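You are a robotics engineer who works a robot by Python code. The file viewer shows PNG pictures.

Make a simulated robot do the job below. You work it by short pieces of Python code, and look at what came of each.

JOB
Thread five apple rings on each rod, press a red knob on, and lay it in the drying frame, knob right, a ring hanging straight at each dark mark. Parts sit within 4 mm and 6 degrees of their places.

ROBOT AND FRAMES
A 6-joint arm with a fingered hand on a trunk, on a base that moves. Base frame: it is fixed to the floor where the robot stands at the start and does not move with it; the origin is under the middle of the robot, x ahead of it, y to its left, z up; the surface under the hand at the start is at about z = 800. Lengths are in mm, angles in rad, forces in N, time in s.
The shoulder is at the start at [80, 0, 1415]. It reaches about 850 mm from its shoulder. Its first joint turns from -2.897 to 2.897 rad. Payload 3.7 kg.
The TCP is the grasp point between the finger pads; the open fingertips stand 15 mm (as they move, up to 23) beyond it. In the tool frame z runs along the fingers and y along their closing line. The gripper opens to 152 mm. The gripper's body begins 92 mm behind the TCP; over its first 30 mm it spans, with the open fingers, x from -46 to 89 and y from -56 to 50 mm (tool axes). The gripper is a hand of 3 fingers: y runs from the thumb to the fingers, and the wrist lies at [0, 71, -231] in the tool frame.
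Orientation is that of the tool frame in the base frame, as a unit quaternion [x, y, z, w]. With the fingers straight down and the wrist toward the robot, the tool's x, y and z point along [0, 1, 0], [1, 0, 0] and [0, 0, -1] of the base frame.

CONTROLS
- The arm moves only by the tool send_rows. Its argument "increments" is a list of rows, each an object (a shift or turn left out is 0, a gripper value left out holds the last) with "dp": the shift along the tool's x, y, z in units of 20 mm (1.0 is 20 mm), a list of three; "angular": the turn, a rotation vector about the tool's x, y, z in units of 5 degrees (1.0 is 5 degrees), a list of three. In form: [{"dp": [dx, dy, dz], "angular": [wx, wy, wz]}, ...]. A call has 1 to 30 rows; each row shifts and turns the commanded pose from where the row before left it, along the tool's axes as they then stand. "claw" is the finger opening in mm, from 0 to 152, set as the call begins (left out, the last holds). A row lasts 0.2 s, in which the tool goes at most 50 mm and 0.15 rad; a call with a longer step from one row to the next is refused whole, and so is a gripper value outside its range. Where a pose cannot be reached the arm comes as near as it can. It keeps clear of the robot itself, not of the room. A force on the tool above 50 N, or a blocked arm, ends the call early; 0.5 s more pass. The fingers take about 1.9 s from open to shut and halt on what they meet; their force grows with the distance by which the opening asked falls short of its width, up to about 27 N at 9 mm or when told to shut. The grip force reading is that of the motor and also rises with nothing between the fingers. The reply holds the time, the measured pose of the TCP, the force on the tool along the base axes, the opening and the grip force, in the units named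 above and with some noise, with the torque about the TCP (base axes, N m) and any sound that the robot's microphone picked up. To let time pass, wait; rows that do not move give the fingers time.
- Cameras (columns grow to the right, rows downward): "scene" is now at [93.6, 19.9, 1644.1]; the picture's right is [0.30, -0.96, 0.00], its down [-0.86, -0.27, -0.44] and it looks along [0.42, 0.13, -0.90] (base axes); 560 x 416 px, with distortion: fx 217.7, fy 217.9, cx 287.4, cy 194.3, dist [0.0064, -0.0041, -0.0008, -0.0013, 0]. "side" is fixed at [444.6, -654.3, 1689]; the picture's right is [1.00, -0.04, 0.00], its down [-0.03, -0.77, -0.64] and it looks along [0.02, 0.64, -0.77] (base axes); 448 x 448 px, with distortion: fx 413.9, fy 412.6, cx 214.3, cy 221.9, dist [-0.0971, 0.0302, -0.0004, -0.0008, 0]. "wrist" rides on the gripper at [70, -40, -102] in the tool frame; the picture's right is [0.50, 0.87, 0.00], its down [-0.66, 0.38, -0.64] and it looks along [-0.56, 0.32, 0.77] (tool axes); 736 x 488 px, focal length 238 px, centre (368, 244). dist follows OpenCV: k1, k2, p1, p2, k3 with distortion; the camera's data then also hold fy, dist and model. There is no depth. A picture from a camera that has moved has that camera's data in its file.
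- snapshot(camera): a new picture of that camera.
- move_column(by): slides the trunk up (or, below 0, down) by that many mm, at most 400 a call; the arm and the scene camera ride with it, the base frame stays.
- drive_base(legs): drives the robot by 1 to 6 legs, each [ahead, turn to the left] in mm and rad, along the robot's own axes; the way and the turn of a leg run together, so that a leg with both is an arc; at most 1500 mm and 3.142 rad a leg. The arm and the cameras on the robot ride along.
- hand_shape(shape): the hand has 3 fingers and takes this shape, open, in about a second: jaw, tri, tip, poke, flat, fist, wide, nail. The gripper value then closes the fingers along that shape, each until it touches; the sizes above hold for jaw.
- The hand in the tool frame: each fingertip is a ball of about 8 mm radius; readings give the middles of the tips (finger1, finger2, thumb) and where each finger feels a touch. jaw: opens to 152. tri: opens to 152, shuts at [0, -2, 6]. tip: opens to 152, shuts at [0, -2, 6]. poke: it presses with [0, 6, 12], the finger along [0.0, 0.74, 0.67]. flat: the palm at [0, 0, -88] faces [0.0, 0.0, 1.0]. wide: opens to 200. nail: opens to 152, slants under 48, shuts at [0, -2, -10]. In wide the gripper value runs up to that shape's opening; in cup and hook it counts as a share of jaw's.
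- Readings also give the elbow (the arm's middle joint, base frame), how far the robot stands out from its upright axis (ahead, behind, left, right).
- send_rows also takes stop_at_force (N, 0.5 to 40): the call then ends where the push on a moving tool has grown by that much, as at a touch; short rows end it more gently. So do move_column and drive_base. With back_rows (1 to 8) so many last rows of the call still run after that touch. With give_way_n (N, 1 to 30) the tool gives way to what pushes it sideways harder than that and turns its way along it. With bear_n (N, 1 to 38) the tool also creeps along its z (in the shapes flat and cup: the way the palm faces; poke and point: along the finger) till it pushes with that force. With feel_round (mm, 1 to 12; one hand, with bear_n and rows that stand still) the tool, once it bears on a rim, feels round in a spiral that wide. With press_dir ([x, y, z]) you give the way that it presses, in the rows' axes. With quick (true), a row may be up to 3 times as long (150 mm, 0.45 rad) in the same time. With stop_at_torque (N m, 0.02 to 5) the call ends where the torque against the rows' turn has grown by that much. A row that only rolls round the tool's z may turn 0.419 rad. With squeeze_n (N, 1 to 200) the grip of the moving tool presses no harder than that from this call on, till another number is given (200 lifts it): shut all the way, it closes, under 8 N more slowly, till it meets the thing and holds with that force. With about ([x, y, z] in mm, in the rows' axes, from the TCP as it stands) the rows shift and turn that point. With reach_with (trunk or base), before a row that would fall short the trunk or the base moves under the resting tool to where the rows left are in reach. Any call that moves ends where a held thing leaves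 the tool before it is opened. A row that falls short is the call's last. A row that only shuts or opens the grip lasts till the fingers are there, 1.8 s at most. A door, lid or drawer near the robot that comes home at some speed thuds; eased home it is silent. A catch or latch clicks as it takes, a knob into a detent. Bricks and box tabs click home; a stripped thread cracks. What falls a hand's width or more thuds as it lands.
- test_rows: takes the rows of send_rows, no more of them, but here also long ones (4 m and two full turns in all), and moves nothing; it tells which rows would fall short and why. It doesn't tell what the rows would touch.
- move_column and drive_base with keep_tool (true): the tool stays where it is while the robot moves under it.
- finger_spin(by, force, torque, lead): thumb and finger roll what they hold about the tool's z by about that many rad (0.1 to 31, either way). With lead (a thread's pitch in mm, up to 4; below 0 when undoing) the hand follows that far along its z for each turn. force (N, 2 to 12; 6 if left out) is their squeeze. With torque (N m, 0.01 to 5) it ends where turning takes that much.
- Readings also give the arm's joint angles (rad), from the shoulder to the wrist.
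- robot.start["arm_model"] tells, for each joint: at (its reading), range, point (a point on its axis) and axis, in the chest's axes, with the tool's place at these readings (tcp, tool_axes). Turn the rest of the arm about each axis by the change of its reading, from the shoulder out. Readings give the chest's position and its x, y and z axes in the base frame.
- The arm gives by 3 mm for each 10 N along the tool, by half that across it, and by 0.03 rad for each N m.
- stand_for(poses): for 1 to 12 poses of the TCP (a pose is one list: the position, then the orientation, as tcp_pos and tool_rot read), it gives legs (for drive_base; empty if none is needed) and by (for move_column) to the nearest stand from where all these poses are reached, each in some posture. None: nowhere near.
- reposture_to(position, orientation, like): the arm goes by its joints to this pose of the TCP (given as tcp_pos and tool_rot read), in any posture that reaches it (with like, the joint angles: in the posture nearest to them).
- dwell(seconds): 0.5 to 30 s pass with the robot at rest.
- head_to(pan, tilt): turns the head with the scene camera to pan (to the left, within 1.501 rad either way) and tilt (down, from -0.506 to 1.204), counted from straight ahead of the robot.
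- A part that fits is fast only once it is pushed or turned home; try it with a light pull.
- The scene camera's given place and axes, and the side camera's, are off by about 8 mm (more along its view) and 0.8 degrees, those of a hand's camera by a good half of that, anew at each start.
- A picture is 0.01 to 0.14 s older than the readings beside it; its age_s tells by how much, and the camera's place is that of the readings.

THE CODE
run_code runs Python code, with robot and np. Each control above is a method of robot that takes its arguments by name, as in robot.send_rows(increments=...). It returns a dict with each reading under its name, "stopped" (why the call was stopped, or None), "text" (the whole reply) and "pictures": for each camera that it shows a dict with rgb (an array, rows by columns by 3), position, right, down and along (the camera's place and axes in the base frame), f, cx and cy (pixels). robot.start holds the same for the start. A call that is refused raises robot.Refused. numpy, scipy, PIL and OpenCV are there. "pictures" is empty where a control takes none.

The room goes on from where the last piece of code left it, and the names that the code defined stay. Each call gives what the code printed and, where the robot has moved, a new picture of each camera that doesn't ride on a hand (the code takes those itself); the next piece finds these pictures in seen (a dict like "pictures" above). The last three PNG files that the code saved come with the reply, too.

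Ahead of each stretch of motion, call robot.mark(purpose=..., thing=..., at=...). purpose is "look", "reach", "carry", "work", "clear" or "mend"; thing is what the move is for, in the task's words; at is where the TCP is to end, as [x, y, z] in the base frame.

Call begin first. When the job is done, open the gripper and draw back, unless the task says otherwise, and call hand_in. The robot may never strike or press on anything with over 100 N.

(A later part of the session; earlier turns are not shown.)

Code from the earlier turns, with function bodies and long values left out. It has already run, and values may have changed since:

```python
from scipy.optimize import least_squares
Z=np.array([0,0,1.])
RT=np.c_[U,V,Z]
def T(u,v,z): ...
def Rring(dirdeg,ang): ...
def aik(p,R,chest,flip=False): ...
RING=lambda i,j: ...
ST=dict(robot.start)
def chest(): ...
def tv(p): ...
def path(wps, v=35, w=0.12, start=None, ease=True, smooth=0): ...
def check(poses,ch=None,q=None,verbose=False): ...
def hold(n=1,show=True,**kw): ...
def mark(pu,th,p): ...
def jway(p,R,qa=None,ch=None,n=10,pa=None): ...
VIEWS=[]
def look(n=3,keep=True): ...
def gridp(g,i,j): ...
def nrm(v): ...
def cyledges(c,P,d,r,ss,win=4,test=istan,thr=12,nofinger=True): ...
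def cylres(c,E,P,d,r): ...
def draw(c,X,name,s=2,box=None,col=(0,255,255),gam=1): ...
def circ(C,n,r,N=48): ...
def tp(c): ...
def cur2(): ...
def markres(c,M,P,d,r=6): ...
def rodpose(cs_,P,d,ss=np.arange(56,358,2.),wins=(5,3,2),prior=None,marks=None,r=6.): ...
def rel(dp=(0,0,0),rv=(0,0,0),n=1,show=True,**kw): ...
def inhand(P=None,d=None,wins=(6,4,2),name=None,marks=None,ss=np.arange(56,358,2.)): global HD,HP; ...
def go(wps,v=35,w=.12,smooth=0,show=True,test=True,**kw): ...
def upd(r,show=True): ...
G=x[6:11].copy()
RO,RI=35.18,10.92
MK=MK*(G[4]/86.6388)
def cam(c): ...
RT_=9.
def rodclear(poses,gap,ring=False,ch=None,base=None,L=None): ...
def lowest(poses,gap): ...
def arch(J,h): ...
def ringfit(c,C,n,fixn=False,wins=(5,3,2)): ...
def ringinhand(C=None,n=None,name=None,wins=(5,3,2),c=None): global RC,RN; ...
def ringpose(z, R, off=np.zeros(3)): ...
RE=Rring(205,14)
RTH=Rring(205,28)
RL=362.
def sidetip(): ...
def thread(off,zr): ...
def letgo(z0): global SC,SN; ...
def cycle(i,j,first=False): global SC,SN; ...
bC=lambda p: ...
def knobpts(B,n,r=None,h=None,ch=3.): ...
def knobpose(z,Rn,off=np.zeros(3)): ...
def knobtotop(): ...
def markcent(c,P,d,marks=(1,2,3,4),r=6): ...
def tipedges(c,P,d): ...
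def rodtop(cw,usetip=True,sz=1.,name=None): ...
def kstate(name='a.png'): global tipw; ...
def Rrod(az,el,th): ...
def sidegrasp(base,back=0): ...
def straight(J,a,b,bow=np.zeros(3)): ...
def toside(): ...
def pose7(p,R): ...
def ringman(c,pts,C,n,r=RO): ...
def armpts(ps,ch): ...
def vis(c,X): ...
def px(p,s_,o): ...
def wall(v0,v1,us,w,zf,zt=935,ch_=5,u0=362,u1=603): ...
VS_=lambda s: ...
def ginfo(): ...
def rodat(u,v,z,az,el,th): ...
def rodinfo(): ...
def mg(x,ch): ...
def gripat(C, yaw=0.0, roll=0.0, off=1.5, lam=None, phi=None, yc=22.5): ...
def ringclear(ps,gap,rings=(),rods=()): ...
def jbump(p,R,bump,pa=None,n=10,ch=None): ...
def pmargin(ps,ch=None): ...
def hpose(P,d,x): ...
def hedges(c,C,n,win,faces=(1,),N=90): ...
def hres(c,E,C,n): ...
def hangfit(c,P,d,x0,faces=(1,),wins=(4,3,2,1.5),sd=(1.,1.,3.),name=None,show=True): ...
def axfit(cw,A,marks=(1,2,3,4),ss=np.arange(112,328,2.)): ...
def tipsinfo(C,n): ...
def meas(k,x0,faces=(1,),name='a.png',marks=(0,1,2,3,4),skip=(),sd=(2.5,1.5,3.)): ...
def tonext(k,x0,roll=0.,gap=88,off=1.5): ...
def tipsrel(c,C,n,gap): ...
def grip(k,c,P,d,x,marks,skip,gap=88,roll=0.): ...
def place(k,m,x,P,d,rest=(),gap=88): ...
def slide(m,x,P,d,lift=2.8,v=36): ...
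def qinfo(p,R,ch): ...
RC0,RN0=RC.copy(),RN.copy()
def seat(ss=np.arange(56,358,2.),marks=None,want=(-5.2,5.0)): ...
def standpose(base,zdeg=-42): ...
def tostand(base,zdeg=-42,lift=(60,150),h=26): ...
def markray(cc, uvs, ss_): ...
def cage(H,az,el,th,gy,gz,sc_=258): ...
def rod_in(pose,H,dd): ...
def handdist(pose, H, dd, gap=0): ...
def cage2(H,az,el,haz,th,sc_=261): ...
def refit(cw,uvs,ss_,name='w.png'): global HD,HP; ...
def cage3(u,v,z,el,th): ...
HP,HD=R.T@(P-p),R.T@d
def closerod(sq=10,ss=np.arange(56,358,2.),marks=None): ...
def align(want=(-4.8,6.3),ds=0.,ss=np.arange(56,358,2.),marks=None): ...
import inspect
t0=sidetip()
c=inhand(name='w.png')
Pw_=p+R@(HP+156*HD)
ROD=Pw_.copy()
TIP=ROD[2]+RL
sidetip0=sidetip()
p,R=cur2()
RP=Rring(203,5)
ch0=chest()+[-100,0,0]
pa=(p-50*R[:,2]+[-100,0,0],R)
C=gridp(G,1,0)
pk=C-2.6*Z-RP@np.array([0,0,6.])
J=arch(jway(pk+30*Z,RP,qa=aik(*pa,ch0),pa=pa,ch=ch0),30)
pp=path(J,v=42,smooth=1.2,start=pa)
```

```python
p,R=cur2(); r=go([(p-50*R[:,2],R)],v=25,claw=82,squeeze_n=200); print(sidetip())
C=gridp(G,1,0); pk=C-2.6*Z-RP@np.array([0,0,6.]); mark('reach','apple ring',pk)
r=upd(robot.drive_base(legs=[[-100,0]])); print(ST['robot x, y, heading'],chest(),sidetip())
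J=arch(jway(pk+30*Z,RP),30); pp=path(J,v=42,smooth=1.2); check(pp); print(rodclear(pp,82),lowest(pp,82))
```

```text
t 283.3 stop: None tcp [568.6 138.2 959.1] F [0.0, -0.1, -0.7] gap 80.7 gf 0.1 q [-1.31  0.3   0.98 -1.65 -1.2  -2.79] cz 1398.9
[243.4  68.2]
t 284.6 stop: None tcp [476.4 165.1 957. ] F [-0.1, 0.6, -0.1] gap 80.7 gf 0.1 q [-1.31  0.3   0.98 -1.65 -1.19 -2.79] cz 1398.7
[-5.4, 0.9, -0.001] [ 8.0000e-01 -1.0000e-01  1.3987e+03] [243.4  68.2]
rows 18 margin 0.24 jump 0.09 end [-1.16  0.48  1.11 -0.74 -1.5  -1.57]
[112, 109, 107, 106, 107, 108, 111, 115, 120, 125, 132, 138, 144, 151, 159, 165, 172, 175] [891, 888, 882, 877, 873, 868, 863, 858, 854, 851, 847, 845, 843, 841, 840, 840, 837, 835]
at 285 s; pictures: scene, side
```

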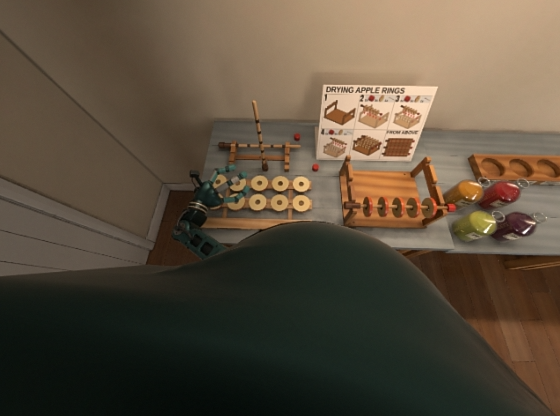

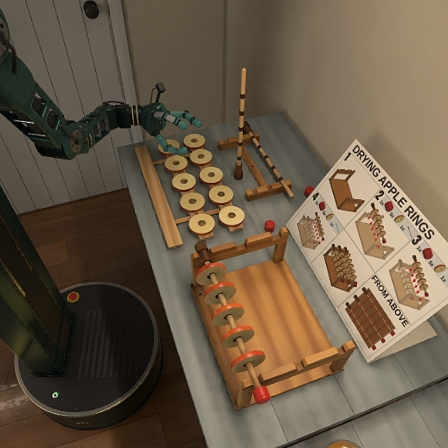

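```python
r=go(J,v=42,smooth=1.2); c=look(); cw=cam(c); C,n,info=ringfit(cw,gridp(G,1,0),Z); print('ring',tv(C),tv(C-gridp(G,1,0)),n,info)
draw(cw,np.r_[circ(C,n,RO,80),circ(C,n,RI,30)],'w.png',1.5)
# reach check for the threading with this rod place
RC,RN=np.array([0,0,5.]),-Z.copy()
for z,Rr in((TIP+18,RE),(TIP-50,Rring(205,21)),(TIP-125,RTH),(ROD[2]+61,RTH)): print(qinfo(*ringpose(z,Rr),chest()))
```

```text
t 288.7 stop: None tcp [438.6 291.1 857.8] F [0.4, -1.0, 0.6] gap 80.7 gf 0.0 q [-1.16  0.48  1.11 -0.74 -1.5  -1.57] cz 1398.3
ring [442.3 288.8 824. ] [ 1.  -0.   1.7] [-0.00228261 -0.00359772  0.99999092] (104, 60, 0.09)
(0.16, [-0.6, 0.85, 1.74, -0.54, -1.85, -2.49])
(0.37, [-0.6, 0.63, 1.84, -0.5, -1.64, -2.36])
(0.67, [-0.59, 0.41, 1.83, -0.5, -1.33, -2.19])
(1.2, [-0.59, 0.29, 1.32, -0.7, -0.81, -1.79])
at 289 s; pictures: scene, side, w.png
```

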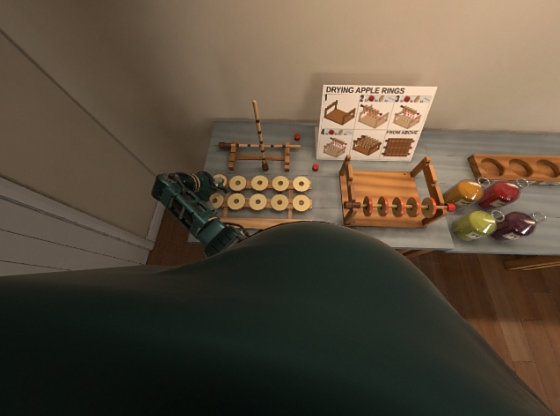

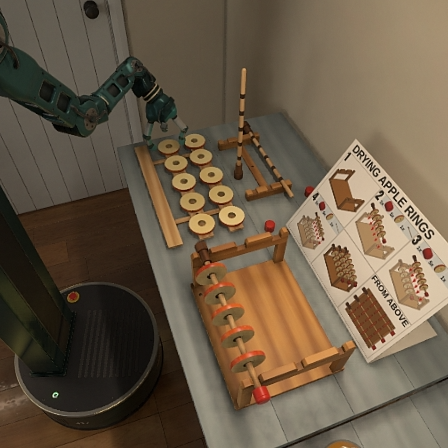

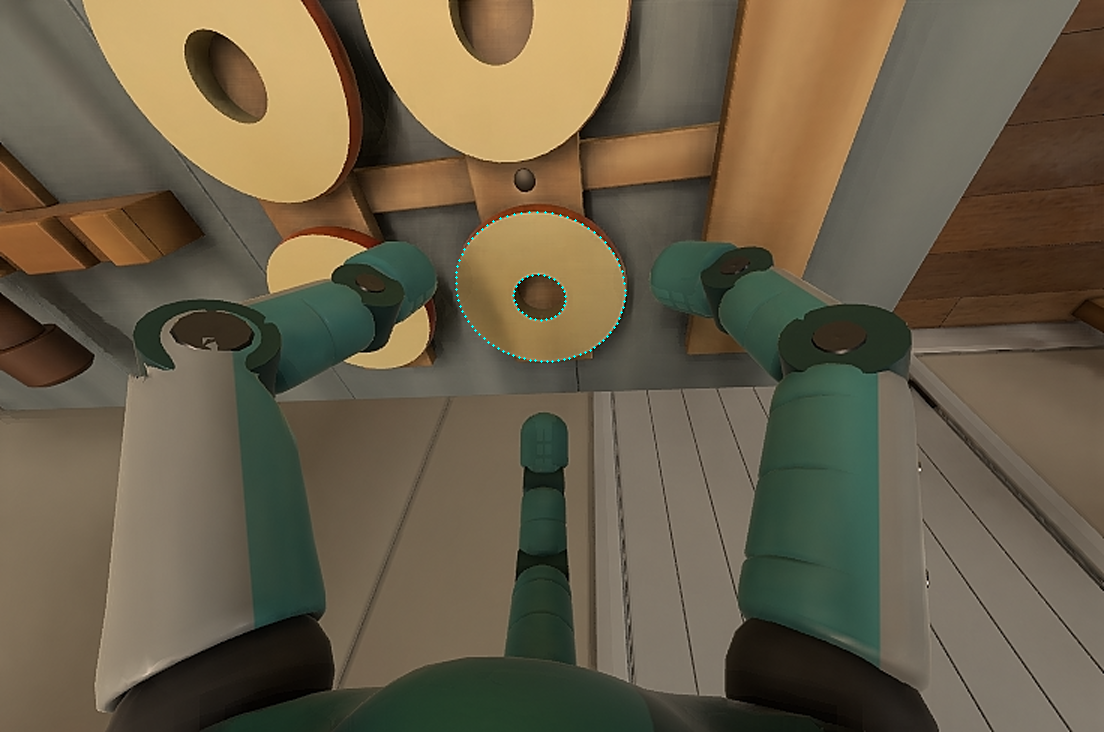

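```python
cycle(1,0,first=True)
```

```text
ring [442.3 288.7 824. ] [ 1.  -0.   1.7] (91, 60, 0.09)
t 289.9 stop: None tcp [443.1 287.4 825.7] F [-0.1, -0.3, 0.1] gap 80.7 gf 0.0 q [-1.15  0.5   0.96 -0.75 -1.39 -1.5 ] cz 1398.3
ring in hand: top centre [0.4 1.6 4. ] n [-0.08  -0.042 -0.996] tilt 5.2 az 208.0 (107, 60, 0.1)
t 291.2 stop: None tcp [443.3 287.5 827. ] F [0.0, 2.3, 0.3] gap 66.0 gf 4.9 q [-1.15  0.5   0.96 -0.75 -1.39 -1.49] cz 1397.7
   > mean force: [-0.03, 0.46, 0.25]
   > touch: [[30.3, 18.2, 6.2], [-35.2, 18.1, 9.4], [-0.4, -33.5, 4.3]]
ring in hand: top centre [-1.7  0.9  3.1] n [-0.085 -0.033 -0.996] tilt 5.2 az 202.0 (59, 56, 0.11)
rows 13 margin 0.14 jump 0.11 end [-0.6   0.85  1.74 -0.54 -1.85 -2.49]
[175, 162, 145, 126, 106, 88, 71, 57, 37, 27, 15, 11, 16]
t 294.5 stop: None tcp [ 608.2   98.6 1187.1] F [-0.5, -0.4, -0.4] gap 66.0 gf 4.9 q [-0.6   0.86  1.72 -0.55 -1.84 -2.49] cz 1398.5
   > touch: [[29.8, 16.7, 7.8], [-32.3, 17.6, 6.1], [0.3, -33.9, 6.3]]
ring in hand: top centre [-1.6  0.7  3. ] n [-0.074 -0.037 -0.997] tilt 4.8 az 207.0 (99, 60, 0.09)
tip [ 611.8  103.6 1150.6] ([172], [10], 0.14)
Traceback (most recent call last):
  File "code166", line 1, in <module>
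    cycle(1,0,first=True)
    ~~~~~^^^^^^^^^^^^^^^^
  File "code52", line 16, in cycle
    off=carrytop(lift=True); t0=sidetip0; r=thread(off,zr); assert not r['stopped'] and np.abs(sidetip()-t0).max()<2.5 and RC[2]<7.5
  File "code50", line 18, in carrytop
    P,d,info=rodstand(cam(c)); tipw=P+RL*d; print('tip',tv(tipw),info); assert np.linalg.norm((tipw-ROD)[:2])<3.5
                                                                               ^^^^^^^^^^^^^^^^^^^^^^^^^^^^^^^^^^
AssertionError
at 294 s; pictures: scene, side
```

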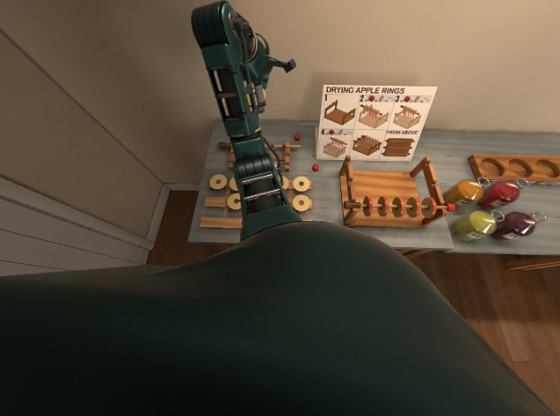

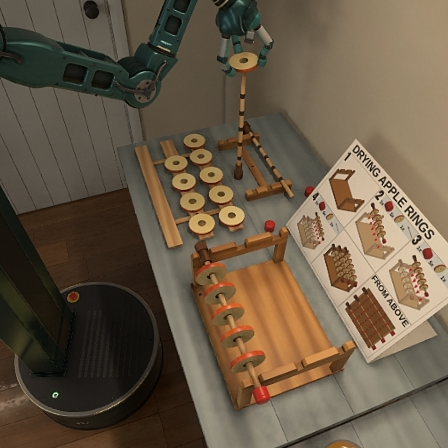

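```python
c=look(); cw=cam(c)
draw(cw,np.concatenate([circ(ROD+Z*s_,Z,6,24) for s_ in list(MK)+[RL]]+[circ(ROD,Z,14,30),circ(ROD+22*Z,Z,14,30)]),'w.png',4,(240,40,500,300))
```

```text
at 294 s; pictures: w.png
```

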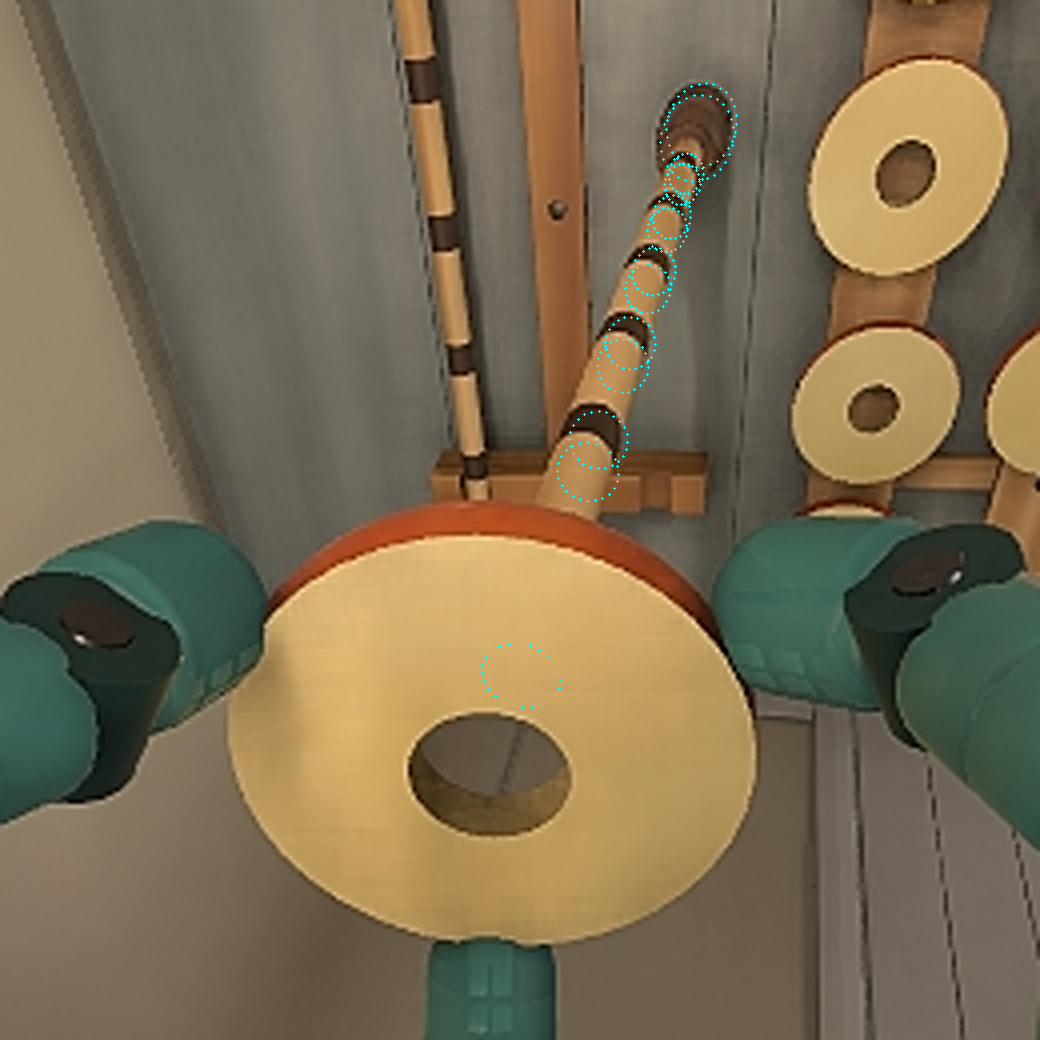

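```python
def rodfix(cw,P0=None):
    P=(ROD if P0 is None else P0).copy()
    for win in(4,3,2):
        E=cyledges(cw,P,Z,6,np.arange(150,357,3.),win); M=markcent(cw,P,Z)
        f=lambda x:np.r_[cylres(cw,E,P+[x[0],x[1],0],Z,6)/1.,markres(cw,M,P+[x[0],x[1],0],Z)/.25 if len(M) else [],x/5]
        s=least_squares(f,np.zeros(2),loss='soft_l1'); P=P+[s.x[0],s.x[1],0]
    return P,(len(E),len(M),np.sqrt(np.diag(np.linalg.inv(s.jac.T@s.jac))).round(2))
for k in range(3):
    c=look(); cw=cam(c); P,info=rodfix(cw); print(tv(P),info); rodtop(cw,False,sz=.3)
draw(cw,np.concatenate([circ(P+Z*s_,Z,6,24) for s_ in list(MK)+[RL]]+[circ(P,Z,14,30),circ(P+22*Z,Z,14,30)]),'w.png',6,(330,40,470,200))
```

```text
[609.9  98.6 801.5] (88, 20, array([0.11, 0.1 ]))
tip [ 609.6   97.9 1163.3] [-0.002  -0.0054  1.    ] 89 20 0 [0.18 0.26 0.36]
[609.9  98.6 801.5] (89, 20, array([0.11, 0.1 ]))
tip [ 609.6   97.9 1163.3] [-0.002  -0.0054  1.    ] 90 20 0 [0.19 0.26 0.36]
[609.9  98.6 801.5] (86, 20, array([0.11, 0.1 ]))
tip [ 609.6   97.9 1163.3] [-0.0019 -0.0054  1.    ] 86 20 0 [0.18 0.25 0.36]
at 294 s; pictures: w.png
```

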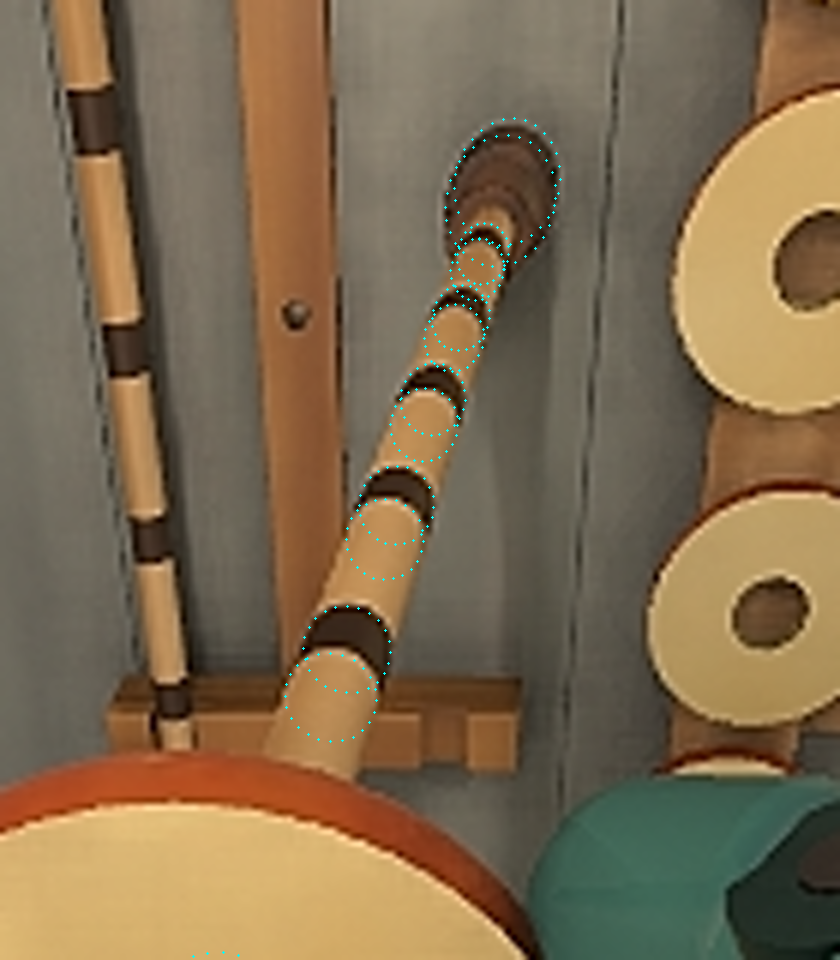

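```python
ROD=T(609.8,98.9,801.5)
def carrytop(lift=False):
    p,R=cur2(); top=ringpose(TIP+18,RE); W=[]
    if lift: W=[(p+25*Z,R)]; p=W[0][0]
    dirn=nrm((p-ROD)*[1,1,0]); via=ringpose(TIP+30,Rring(205,22),65*dirn)
    W+=jway(*via,n=6,qa=aik(p,R,chest()),pa=(p,R))+[top]
    pp=path(W,v=42,smooth=1.2); check(pp); rc=rodclear(pp,68,True); print(rc); assert min(rc)>5
    r=go(W,v=42,smooth=1.2); assert not r['stopped']
    c=ringinhand(); assert RC[2]<7.2 and abs(RN[2])>.985
    P,info=rodfix(cam(c)); print('rod',tv(P),info); assert np.linalg.norm((P-ROD)[:2])<3.5 and info[0]>40
    return (P-ROD)*[1,1,0]
zr=ROD[2]+61; r=thread(T(609.8,98.3,801.5)-ROD,zr); assert not r['stopped'] and np.abs(sidetip()-sidetip0).max()<2.5 and RC[2]<7.5
letgo(ROD[2]+57)
```

```text
t 298.9 stop: None tcp [606.5  96.5 869.8] F [-0.7, 0.4, 1.5] gap 66.1 gf 5.5 q [-0.58  0.3   1.31 -0.7  -0.79 -1.78] cz 1398.5
   > touch: [[29.1, 17.1, 7.2], [-30.7, 18.2, 4.7], [0.0, -34.1, 5.7]]
ring in hand: top centre [-1.6  0.6  2.9] n [-0.075 -0.044 -0.996] tilt 5.0 az 210.0 (85, 48, 0.1)
ring at [609.1  99.9 863.8] side tip [243.5  68.2]
t 300.2 stop: None tcp [605.2  96.4 868.3] F [0.6, -0.5, 0.3] gap 94.3 gf 0.0 q [-0.58  0.3   1.3  -0.7  -0.79 -1.78] cz 1397.2
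   > mean force: [-0.13, 0.0, 0.36]
side tip [243.4  68.2]
top ring [612.9 100.8 859.1] tilt 24.2 toward 2.0 (95, 41, 0.08)
at 300 s; pictures: scene, side, a.png
```

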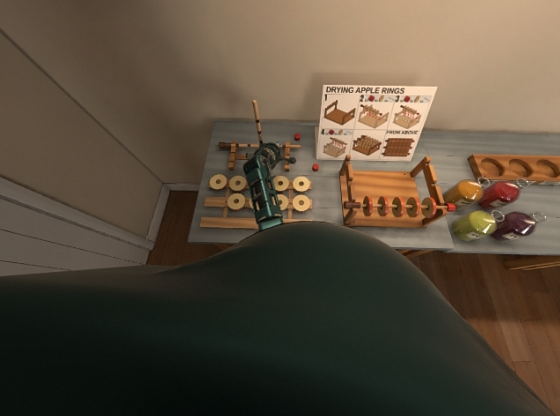

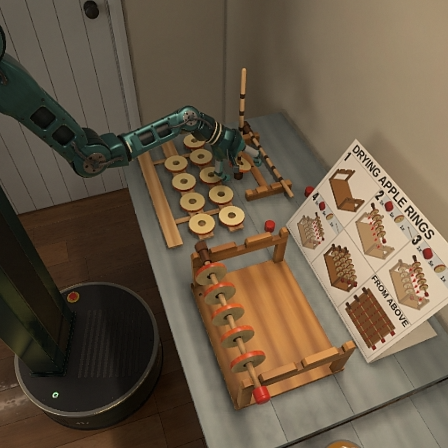

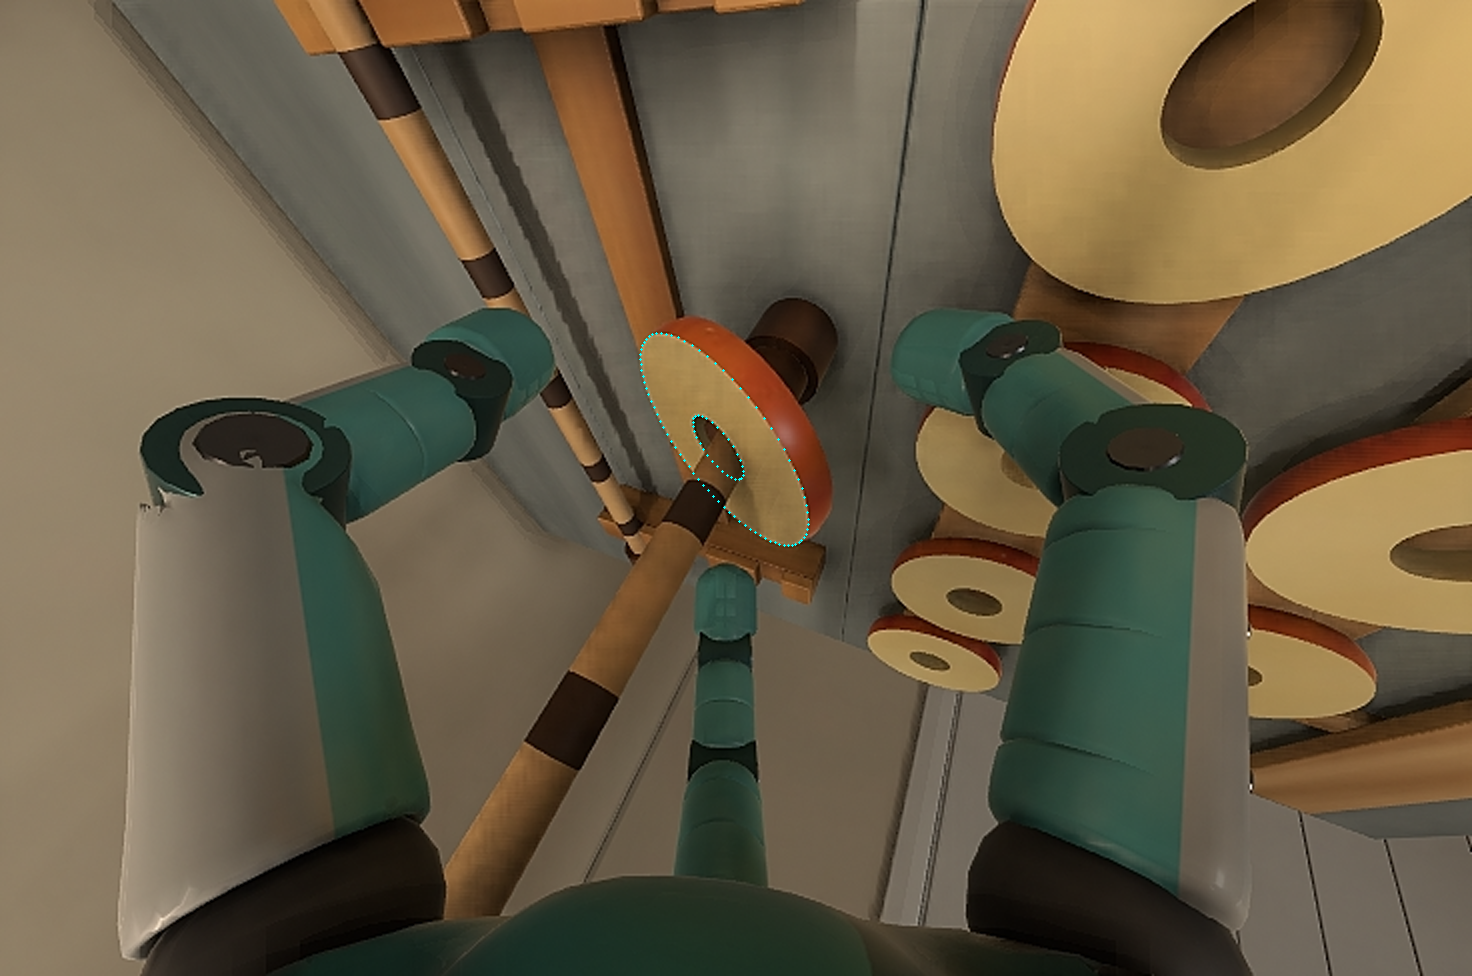

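```python
cycle(1,1)
```

```text
rows 7 margin 0.52 jump 0.14 end [-1.01  0.28  1.44 -0.71 -1.49 -1.77]
[21, 23, 39, 68, 103, 121] [837, 846, 849, 847, 843, 838, 835]
t 302.1 stop: None tcp [441.5 201.7 854.7] F [0.7, -0.2, 0.1] gap 81.4 gf 0.1 q [-1.01  0.28  1.44 -0.71 -1.49 -1.76] cz 1397.2
ring [441.9 200.8 822.2] [ 0.4 -1.6 -0.1] (120, 60, 0.08)
t 303.1 stop: None tcp [443.6 200.9 828.1] F [0.2, 0.0, 0.0] gap 81.4 gf 0.1 q [-1.    0.28  1.32 -0.71 -1.4  -1.71] cz 1397.2
   > touch: [-, [-40.8, 29.3, 15.2], -]
ring in hand: top centre [-0.   2.1  5.2] n [-0.071 -0.038 -0.997] tilt 4.7 az 208.0 (120, 60, 0.1)
t 304.3 stop: None tcp [443.5 200.8 828.1] F [-1.0, 0.1, 0.8] gap 64.7 gf 4.9 q [-1.    0.28  1.33 -0.71 -1.4  -1.71] cz 1397.2
   > mean force: [-0.09, 0.42, 1.14]
   > touch: [[31.8, 18.6, 6.5], [-31.7, 20.3, 9.1], [0.4, -32.8, 6.4]]
ring in hand: top centre [-0.8  1.8  5.1] n [-0.076 -0.036 -0.996] tilt 4.8 az 206.0 (98, 60, 0.09)
rows 13 margin 0.11 jump 0.12 end [-0.6   0.86  1.73 -0.53 -1.84 -2.49]
[119, 106, 92, 77, 64, 50, 37, 24, 17, 14, 12, 16, 16]
t 307.4 stop: None tcp [ 608.4   96.9 1189.8] F [0.6, -0.9, -0.3] gap 64.7 gf 5.2 q [-0.6   0.86  1.74 -0.54 -1.84 -2.49] cz 1397.2
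   > touch: [[31.6, 17.8, 5.5], [-31.6, 18.0, 6.8], [-0.5, -32.9, 5.5]]
ring in hand: top centre [-0.9  1.8  5.1] n [-0.074 -0.031 -0.997] tilt 4.6 az 202.0 (99, 60, 0.1)
rod [609.6  99.7 801.5] (79, 20, array([0.11, 0.1 ]))
t 311.6 stop: None tcp [607.7  94.5 906.1] F [-0.2, 0.0, -0.1] gap 64.6 gf 5.1 q [-0.58  0.3   1.44 -0.63 -0.91 -1.9 ] cz 1397.2
   > touch: [[30.1, 17.3, 6.1], [-32.2, 17.2, 6.6], [0.3, -33.0, 6.4]]
ring in hand: top centre [-0.9  1.7  5.1] n [-0.074 -0.031 -0.997] tilt 4.6 az 203.0 (89, 48, 0.08)
ring at [609.1  98.2 897.6] side tip [243.5  68.2]
t 312.9 stop: None tcp [607.4  94.5 906.4] F [0.7, 0.1, -1.0] gap 95.3 gf 0.1 q [-0.58  0.3   1.45 -0.62 -0.91 -1.9 ] cz 1397.2
   > mean force: [-0.01, 0.08, -0.05]
side tip [243.5  68.2]
top ring [613.3 100.  869.4] tilt 24.1 toward 3.0 (101, 42, 0.07)
at 313 s; pictures: scene, side, a.png
```

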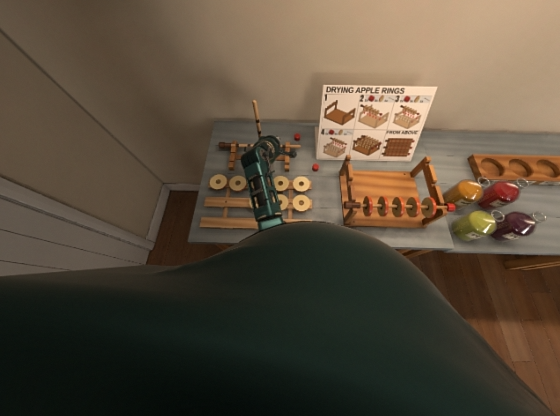

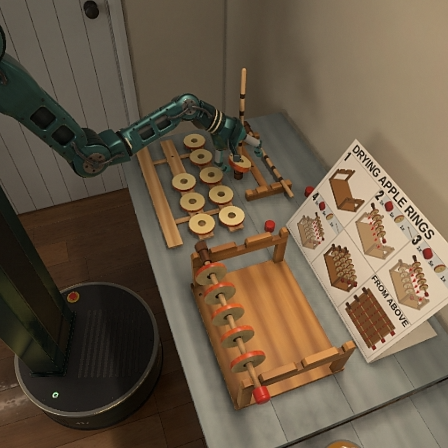

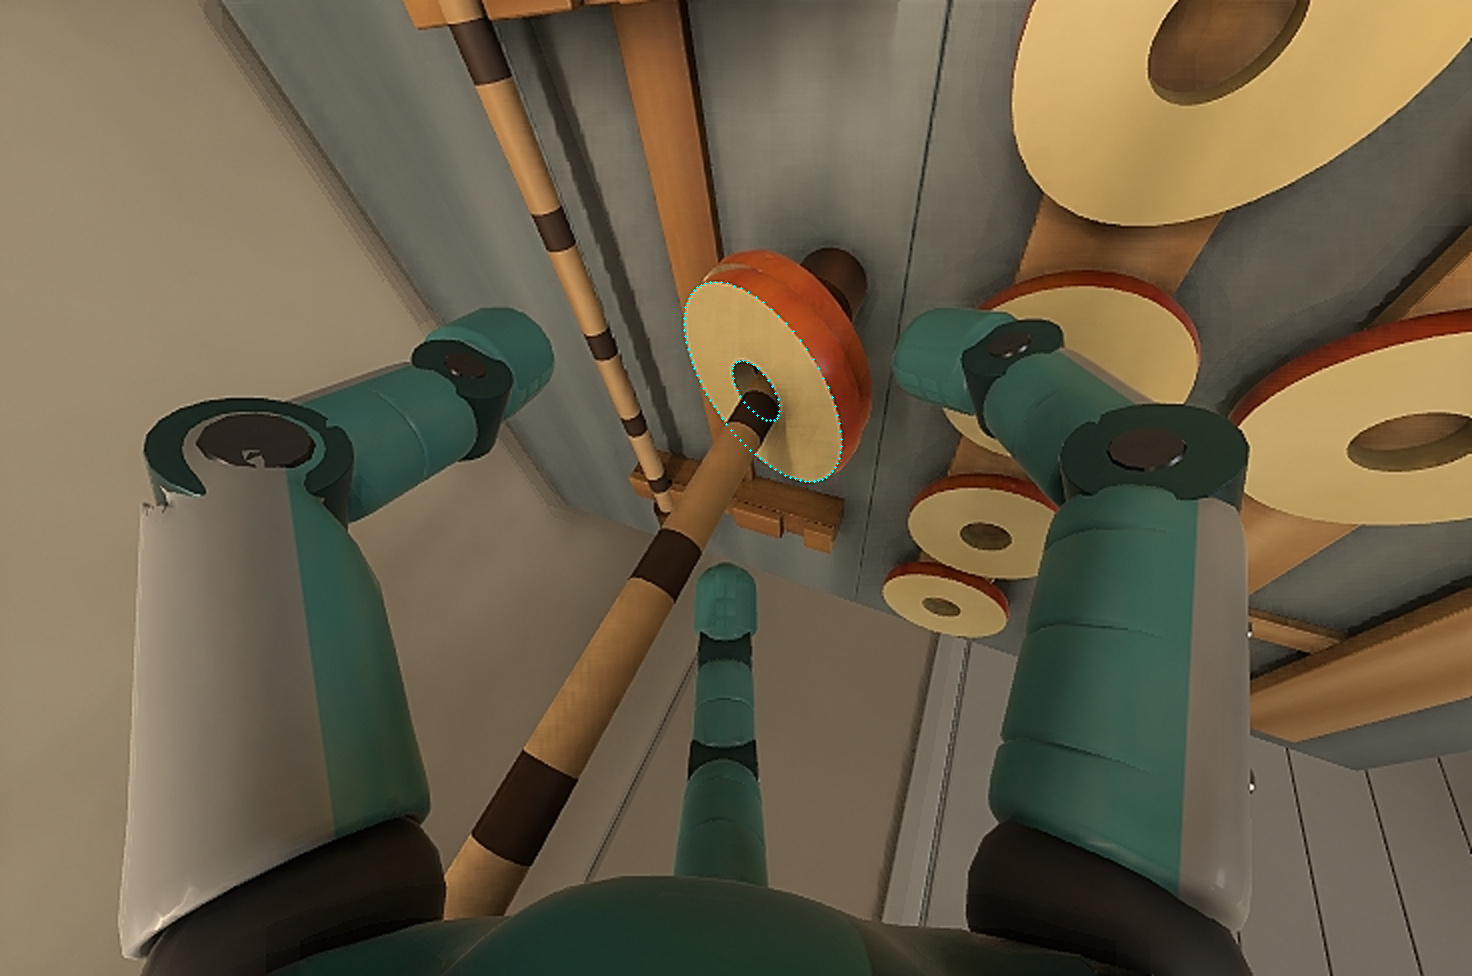

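```python
cycle(1,2)
```

```text
rows 6 margin 0.59 jump 0.14 end [-0.82  0.12  1.65 -0.66 -1.42 -1.95]
[30, 44, 65, 92, 106] [875, 881, 876, 862, 845, 835]
t 314.6 stop: None tcp [442.4 116.  853.9] F [-0.2, 0.7, -0.8] gap 81.9 gf 0.1 q [-0.82  0.13  1.64 -0.66 -1.42 -1.95] cz 1397.2
ring [442.2 116.4 823.4] [0.6 0.5 1. ] (120, 60, 0.09)
t 315.7 stop: None tcp [442.6 116.6 826.8] F [0.5, -0.5, 2.3] gap 81.9 gf 0.1 q [-0.82  0.12  1.54 -0.66 -1.32 -1.88] cz 1397.3
   > touch: [-, [-41.3, 28.5, 15.2], -]
ring in hand: top centre [0.6 0.1 4.3] n [-0.078 -0.04  -0.996] tilt 5.0 az 207.0 (120, 60, 0.08)
t 317.0 stop: None tcp [442.7 117.2 826.6] F [-0.5, 1.8, 4.1] gap 65.3 gf 4.9 q [-0.81  0.12  1.55 -0.66 -1.32 -1.88] cz 1397.2
   > mean force: [-0.17, 0.66, 2.97]
   > touch: [[29.4, 16.8, 7.4], [-36.6, 25.2, 12.5], [-0.4, -30.6, 6.2]]
ring in hand: top centre [-3.3  3.6  4.5] n [-0.084 -0.035 -0.996] tilt 5.2 az 203.0 (106, 60, 0.09)
rows 13 margin 0.09 jump 0.16 end [-0.59  0.86  1.73 -0.53 -1.84 -2.49]
[106, 90, 73, 57, 43, 33, 25, 20, 18, 17, 17, 18, 16]
t 320.1 stop: None tcp [ 611.3   95.6 1190.7] F [0.6, -0.3, -0.5] gap 64.9 gf 5.1 q [-0.6   0.86  1.72 -0.54 -1.84 -2.5 ] cz 1397.2
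   > touch: [[29.3, 16.6, 6.3], [-33.7, 19.9, 5.7], [0.0, -31.5, 5.5]]
ring in hand: top centre [-3.6  3.6  4.2] n [-0.089 -0.024 -0.996] tilt 5.3 az 195.0 (98, 60, 0.08)
rod [609.5 100.1 801.5] (83, 20, array([0.1 , 0.09]))
t 324.1 stop: None tcp [608.8  92.2 912.9] F [0.6, -0.4, -0.1] gap 64.9 gf 4.9 q [-0.57  0.3   1.47 -0.6  -0.92 -1.93] cz 1397.2
   > touch: [[28.9, 17.0, 6.7], [-34.4, 19.9, 7.3], [-0.6, -31.3, 6.2]]
ring in hand: top centre [-3.5  3.5  4.3] n [-0.09  -0.022 -0.996] tilt 5.3 az 194.0 (90, 48, 0.09)
ring at [611.6  98.4 906. ] side tip [243.5  68.2]
t 325.4 stop: None tcp [608.9  92.3 912.9] F [-0.2, 0.0, -0.8] gap 96.1 gf 0.1 q [-0.57  0.3   1.47 -0.6  -0.92 -1.93] cz 1397.2
   > mean force: [-0.13, 0.09, -0.02]
side tip [243.5  68.2]
top ring [614.  101.7 878.5] tilt 22.1 toward -1.0 (102, 43, 0.08)
at 325 s; pictures: scene, side, a.png
```

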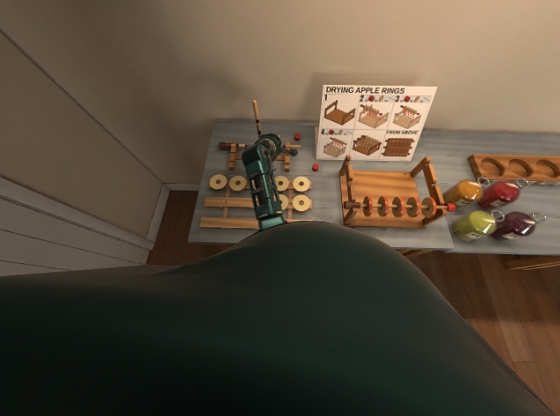

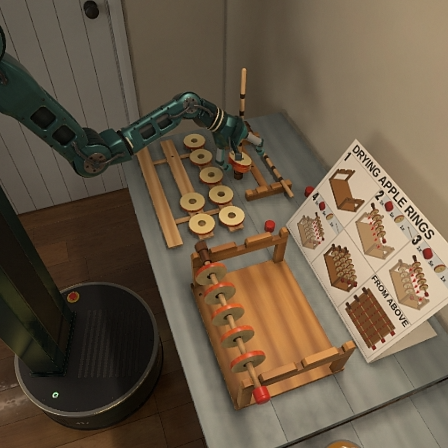

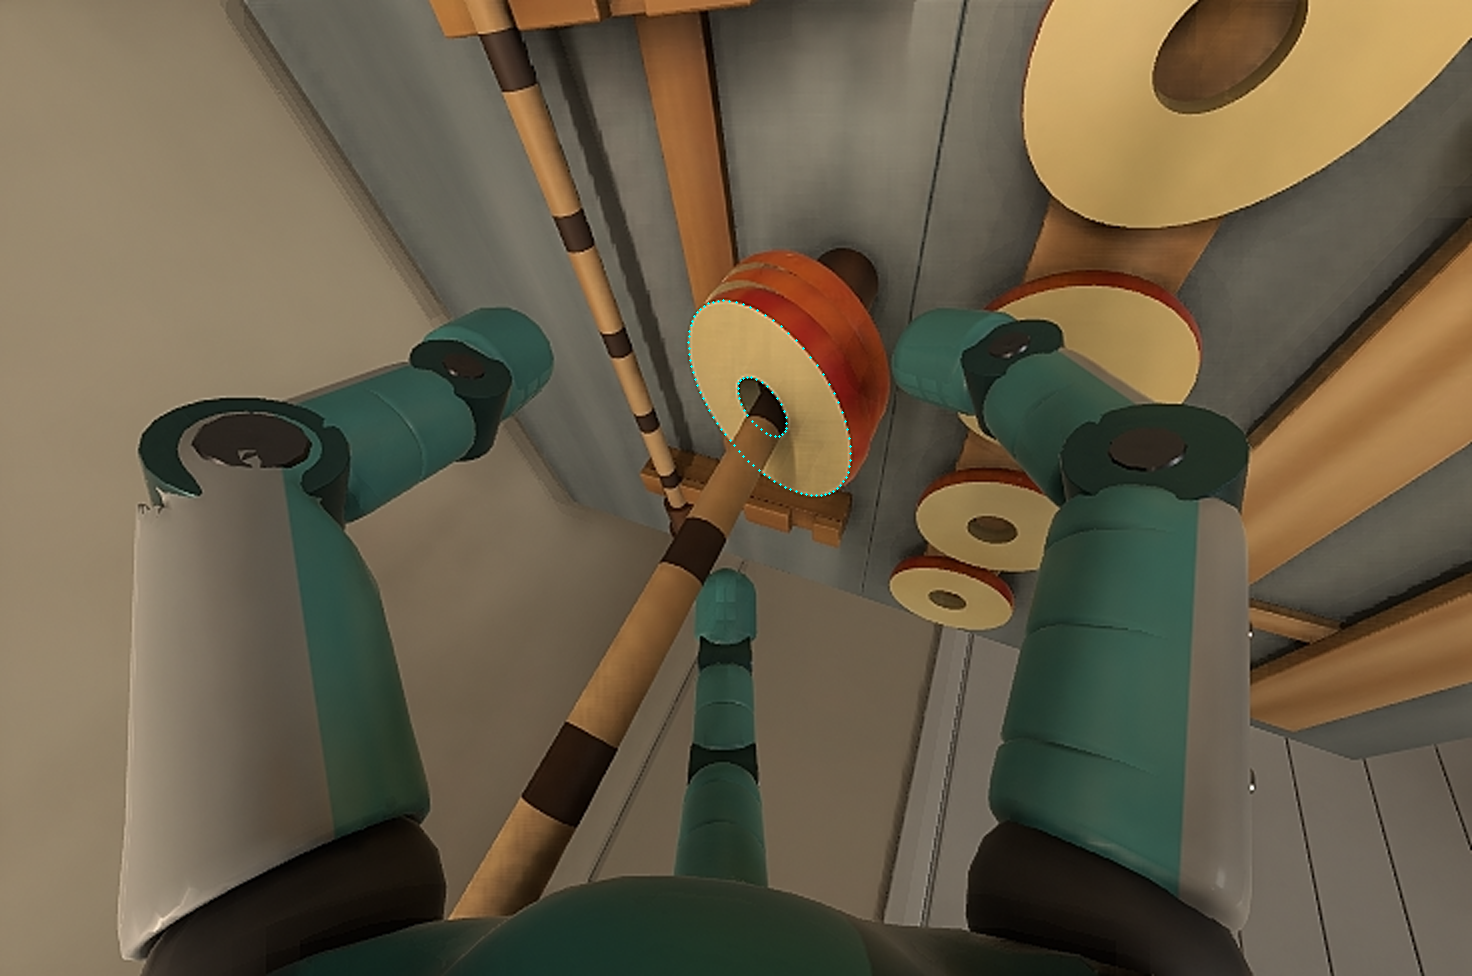

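```python
def grabring(i,j):
    c=look(); cw=cam(c); C,n,info=ringfit(cw,gridp(G,i,j),Z); print('ring',tv(C),tv(C-gridp(G,i,j)),info); assert np.linalg.norm(C-gridp(G,i,j))<5 and n[2]>.998
    go([(C-2.1*Z-RP@np.array([0,0,6.]),RP)],v=12)
    p,R=cur2(); ringinhand(R.T@(C-p),R.T@Z)
    e=RC-np.array([0,0,4.9])
    if e[2]>1.2 or e[2]<-1.8 or np.linalg.norm(e[:2])>3.5:
        rel(e); ringinhand(RC-e)
    hold(1,claw=0,squeeze_n=5); ringinhand(); assert 62<ST['finger_gap']<70 and RC[2]<6.2 and abs(RN[2])>.99
ROD=T(609.7,99.4,801.5)
cycle(1,3)
```

```text
rows 7 margin 0.71 jump 0.13 end [-0.57  0.02  1.78 -0.56 -1.3  -2.17]
[29, 52, 79, 106, 131, 140] [881, 886, 885, 874, 859, 843, 835]
t 327.3 stop: None tcp [440.3  31.  857.7] F [0.1, -0.1, 0.7] gap 81.5 gf 0.1 q [-0.57  0.01  1.79 -0.56 -1.3  -2.17] cz 1397.2
ring [443.2  30.8 823. ] [1.5 1.3 0.7] (120, 60, 0.09)
t 328.4 stop: None tcp [444.4  30.  827. ] F [-0.3, 0.1, 4.1] gap 81.5 gf 0.1 q [-0.56  0.03  1.66 -0.56 -1.2  -2.12] cz 1397.4
   > touch: [-, [-40.9, 29.1, 14.2], -]
ring in hand: top centre [0.5 2.  4.5] n [-0.077 -0.039 -0.996] tilt 4.9 az 207.0 (119, 60, 0.09)
t 329.7 stop: None tcp [445.2  29.5 827.6] F [0.4, 0.7, 4.6] gap 64.4 gf 5.0 q [-0.56  0.03  1.66 -0.56 -1.19 -2.12] cz 1397.3
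   > mean force: [-1.32, 0.59, 4.63]
   > touch: [[27.4, 16.8, 6.6], [-38.6, 26.5, 13.4], [0.1, -31.0, 6.2]]
ring in hand: top centre [-4.4  3.1  4.7] n [-0.087 -0.037 -0.996] tilt 5.4 az 203.0 (105, 60, 0.09)
rows 13 margin 0.1 jump 0.17 end [-0.59  0.86  1.73 -0.53 -1.84 -2.49]
[131, 113, 94, 76, 60, 47, 37, 30, 26, 22, 20, 17, 16]
t 332.8 stop: None tcp [ 610.7   94.8 1186.2] F [-0.8, 0.3, 0.5] gap 63.9 gf 5.1 q [-0.6   0.86  1.71 -0.54 -1.83 -2.49] cz 1398.0
   > touch: [[28.6, 16.4, 7.6], [-35.0, 20.3, 6.4], [0.5, -31.1, 5.7]]
ring in hand: top centre [-4.7  3.2  4.6] n [-0.082 -0.025 -0.996] tilt 4.9 az 197.0 (97, 60, 0.08)
rod [607.7  99.9 801.5] (89, 20, array([0.1 , 0.07]))
t 336.9 stop: None tcp [609.3  93.2 921.7] F [0.3, -0.2, -0.1] gap 64.1 gf 5.2 q [-0.57  0.3   1.49 -0.6  -0.95 -1.94] cz 1398.0
   > touch: [[28.0, 17.4, 7.1], [-35.8, 19.8, 6.5], [0.7, -32.1, 6.0]]
ring in hand: top centre [-4.8  3.1  4.6] n [-0.087 -0.027 -0.996] tilt 5.2 az 197.0 (85, 47, 0.08)
ring at [612.3 100.1 914.4] side tip [243.5  68.1]
t 338.3 stop: None tcp [609.2  92.9 921.9] F [0.2, 0.5, -0.4] gap 97.0 gf 0.1 q [-0.57  0.3   1.5  -0.6  -0.95 -1.94] cz 1398.0
   > mean force: [0.11, -0.04, 0.12]
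side tip [244.   67.9]
top ring [614.4 100.  887.7] tilt 21.2 toward -2.0 (100, 43, 0.08)
at 338 s; pictures: scene, side, a.png
```

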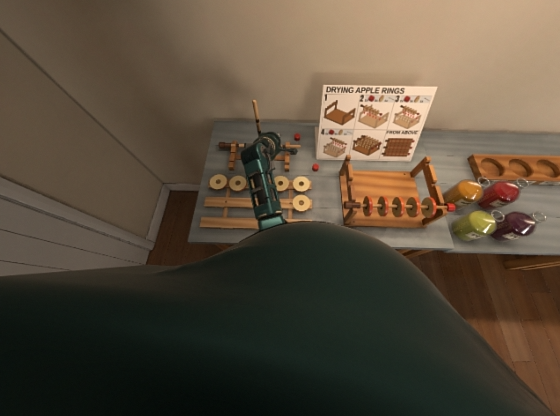

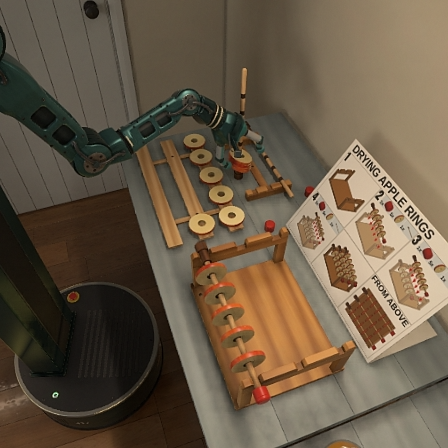

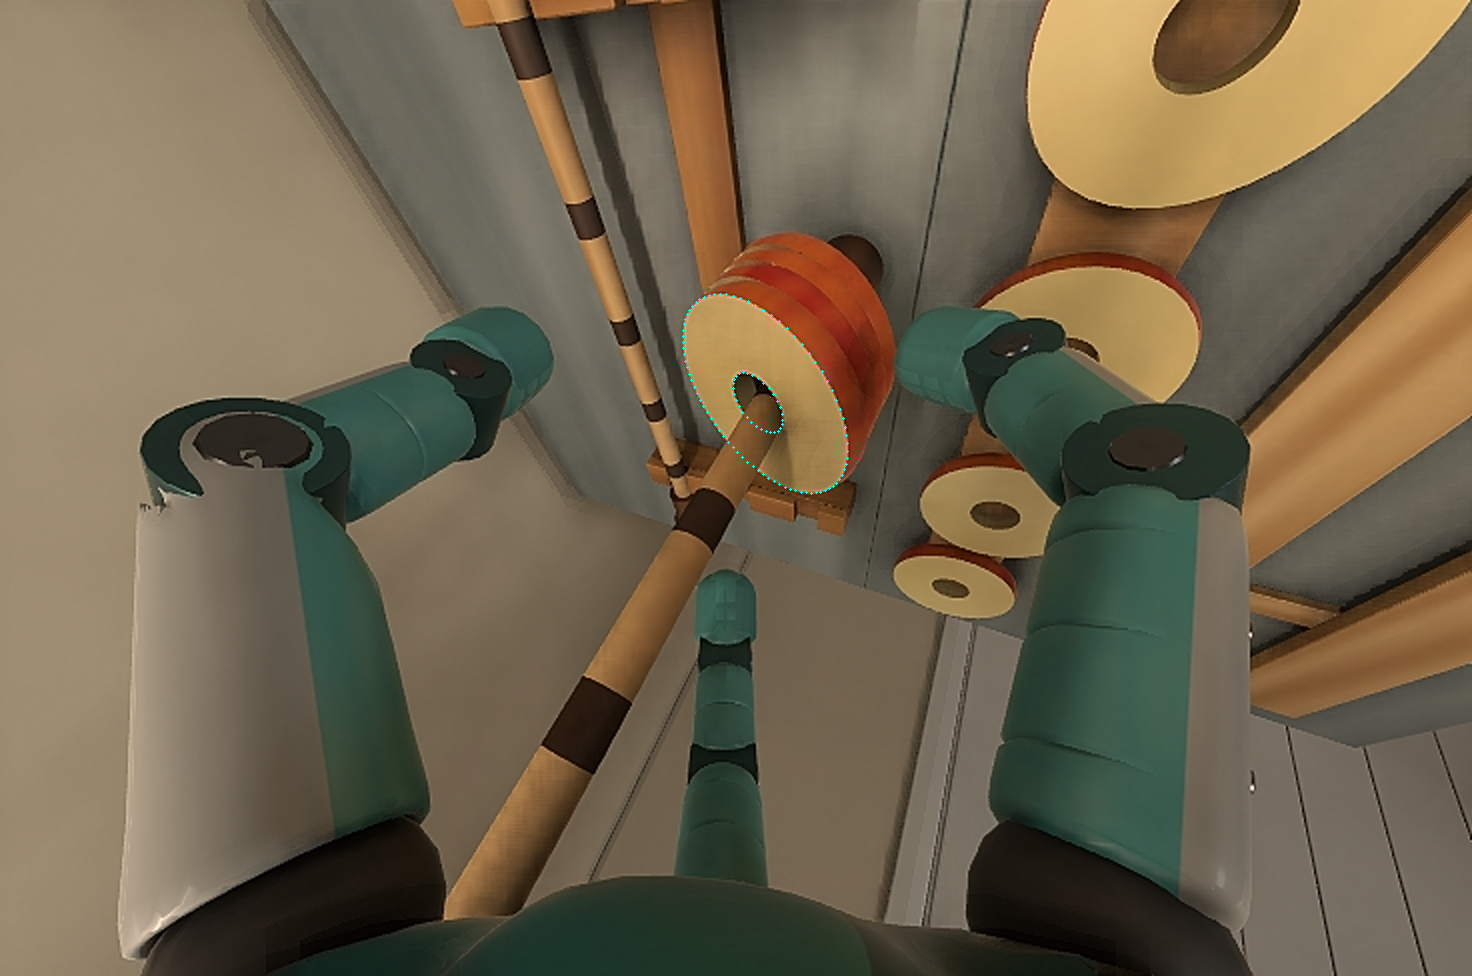

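```python
for k in range(2):
    c=look(); cw=cam(c)
    P,d,info=rodpose([cw],ROD,Z,ss=np.arange(105,260,2.),wins=(4,3,2),marks=(1,2,3)); print(tv(P),(d@RT).round(4),tv(P+140*d),tv(P+RL*d),info,sidetip())
c0=VIEWS[-12:]
for cc in c0:
    if abs(cc['p'][2]-910)<15:
        P,d,info=rodpose([cam(cc)],ROD,Z,ss=np.arange(105,260,2.),wins=(4,3,2),marks=(1,2,3)); print('old',tv(cc['p']),tv(P+140*d),(d@RT).round(4),info)
```

```text
[610.2 100.7 801.4] [ 5.0e-04 -3.6e-03  1.0e+00] [610.3 100.2 941.4] [ 610.4   99.4 1163.4] ([74], [20], 0.08) [244.1  67.9]
[610.2 100.7 801.4] [ 5.0e-04 -3.6e-03  1.0e+00] [610.3 100.2 941.4] [ 610.4   99.4 1163.4] ([74], [20], 0.08) [244.1  68. ]
old [608.8  92.2 912.9] [609.9 100.9 941.4] [-0.0035 -0.0071  1.    ] ([63], [19], 0.08)
old [608.9  92.3 912.9] [609.8 100.9 941.7] [-0.0029 -0.0075  1.    ] ([66], [19], 0.08)
old [609.3  93.2 921.7] [609.8 100.3 941.4] [-0.0022 -0.0024  1.    ] ([59], [19], 0.09)
old [609.2  92.9 921.9] [610.3 100.2 941.4] [ 8.0e-04 -3.3e-03  1.0e+00] ([76], [20], 0.09)
old [609.2  92.9 921.9] [610.3 100.2 941.4] [ 5.0e-04 -3.6e-03  1.0e+00] ([74], [20], 0.08)
old [609.2  92.9 921.9] [610.3 100.2 941.4] [ 5.0e-04 -3.6e-03  1.0e+00] ([74], [20], 0.08)
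at 338 s; pictures: none, as the robot has not moved
```

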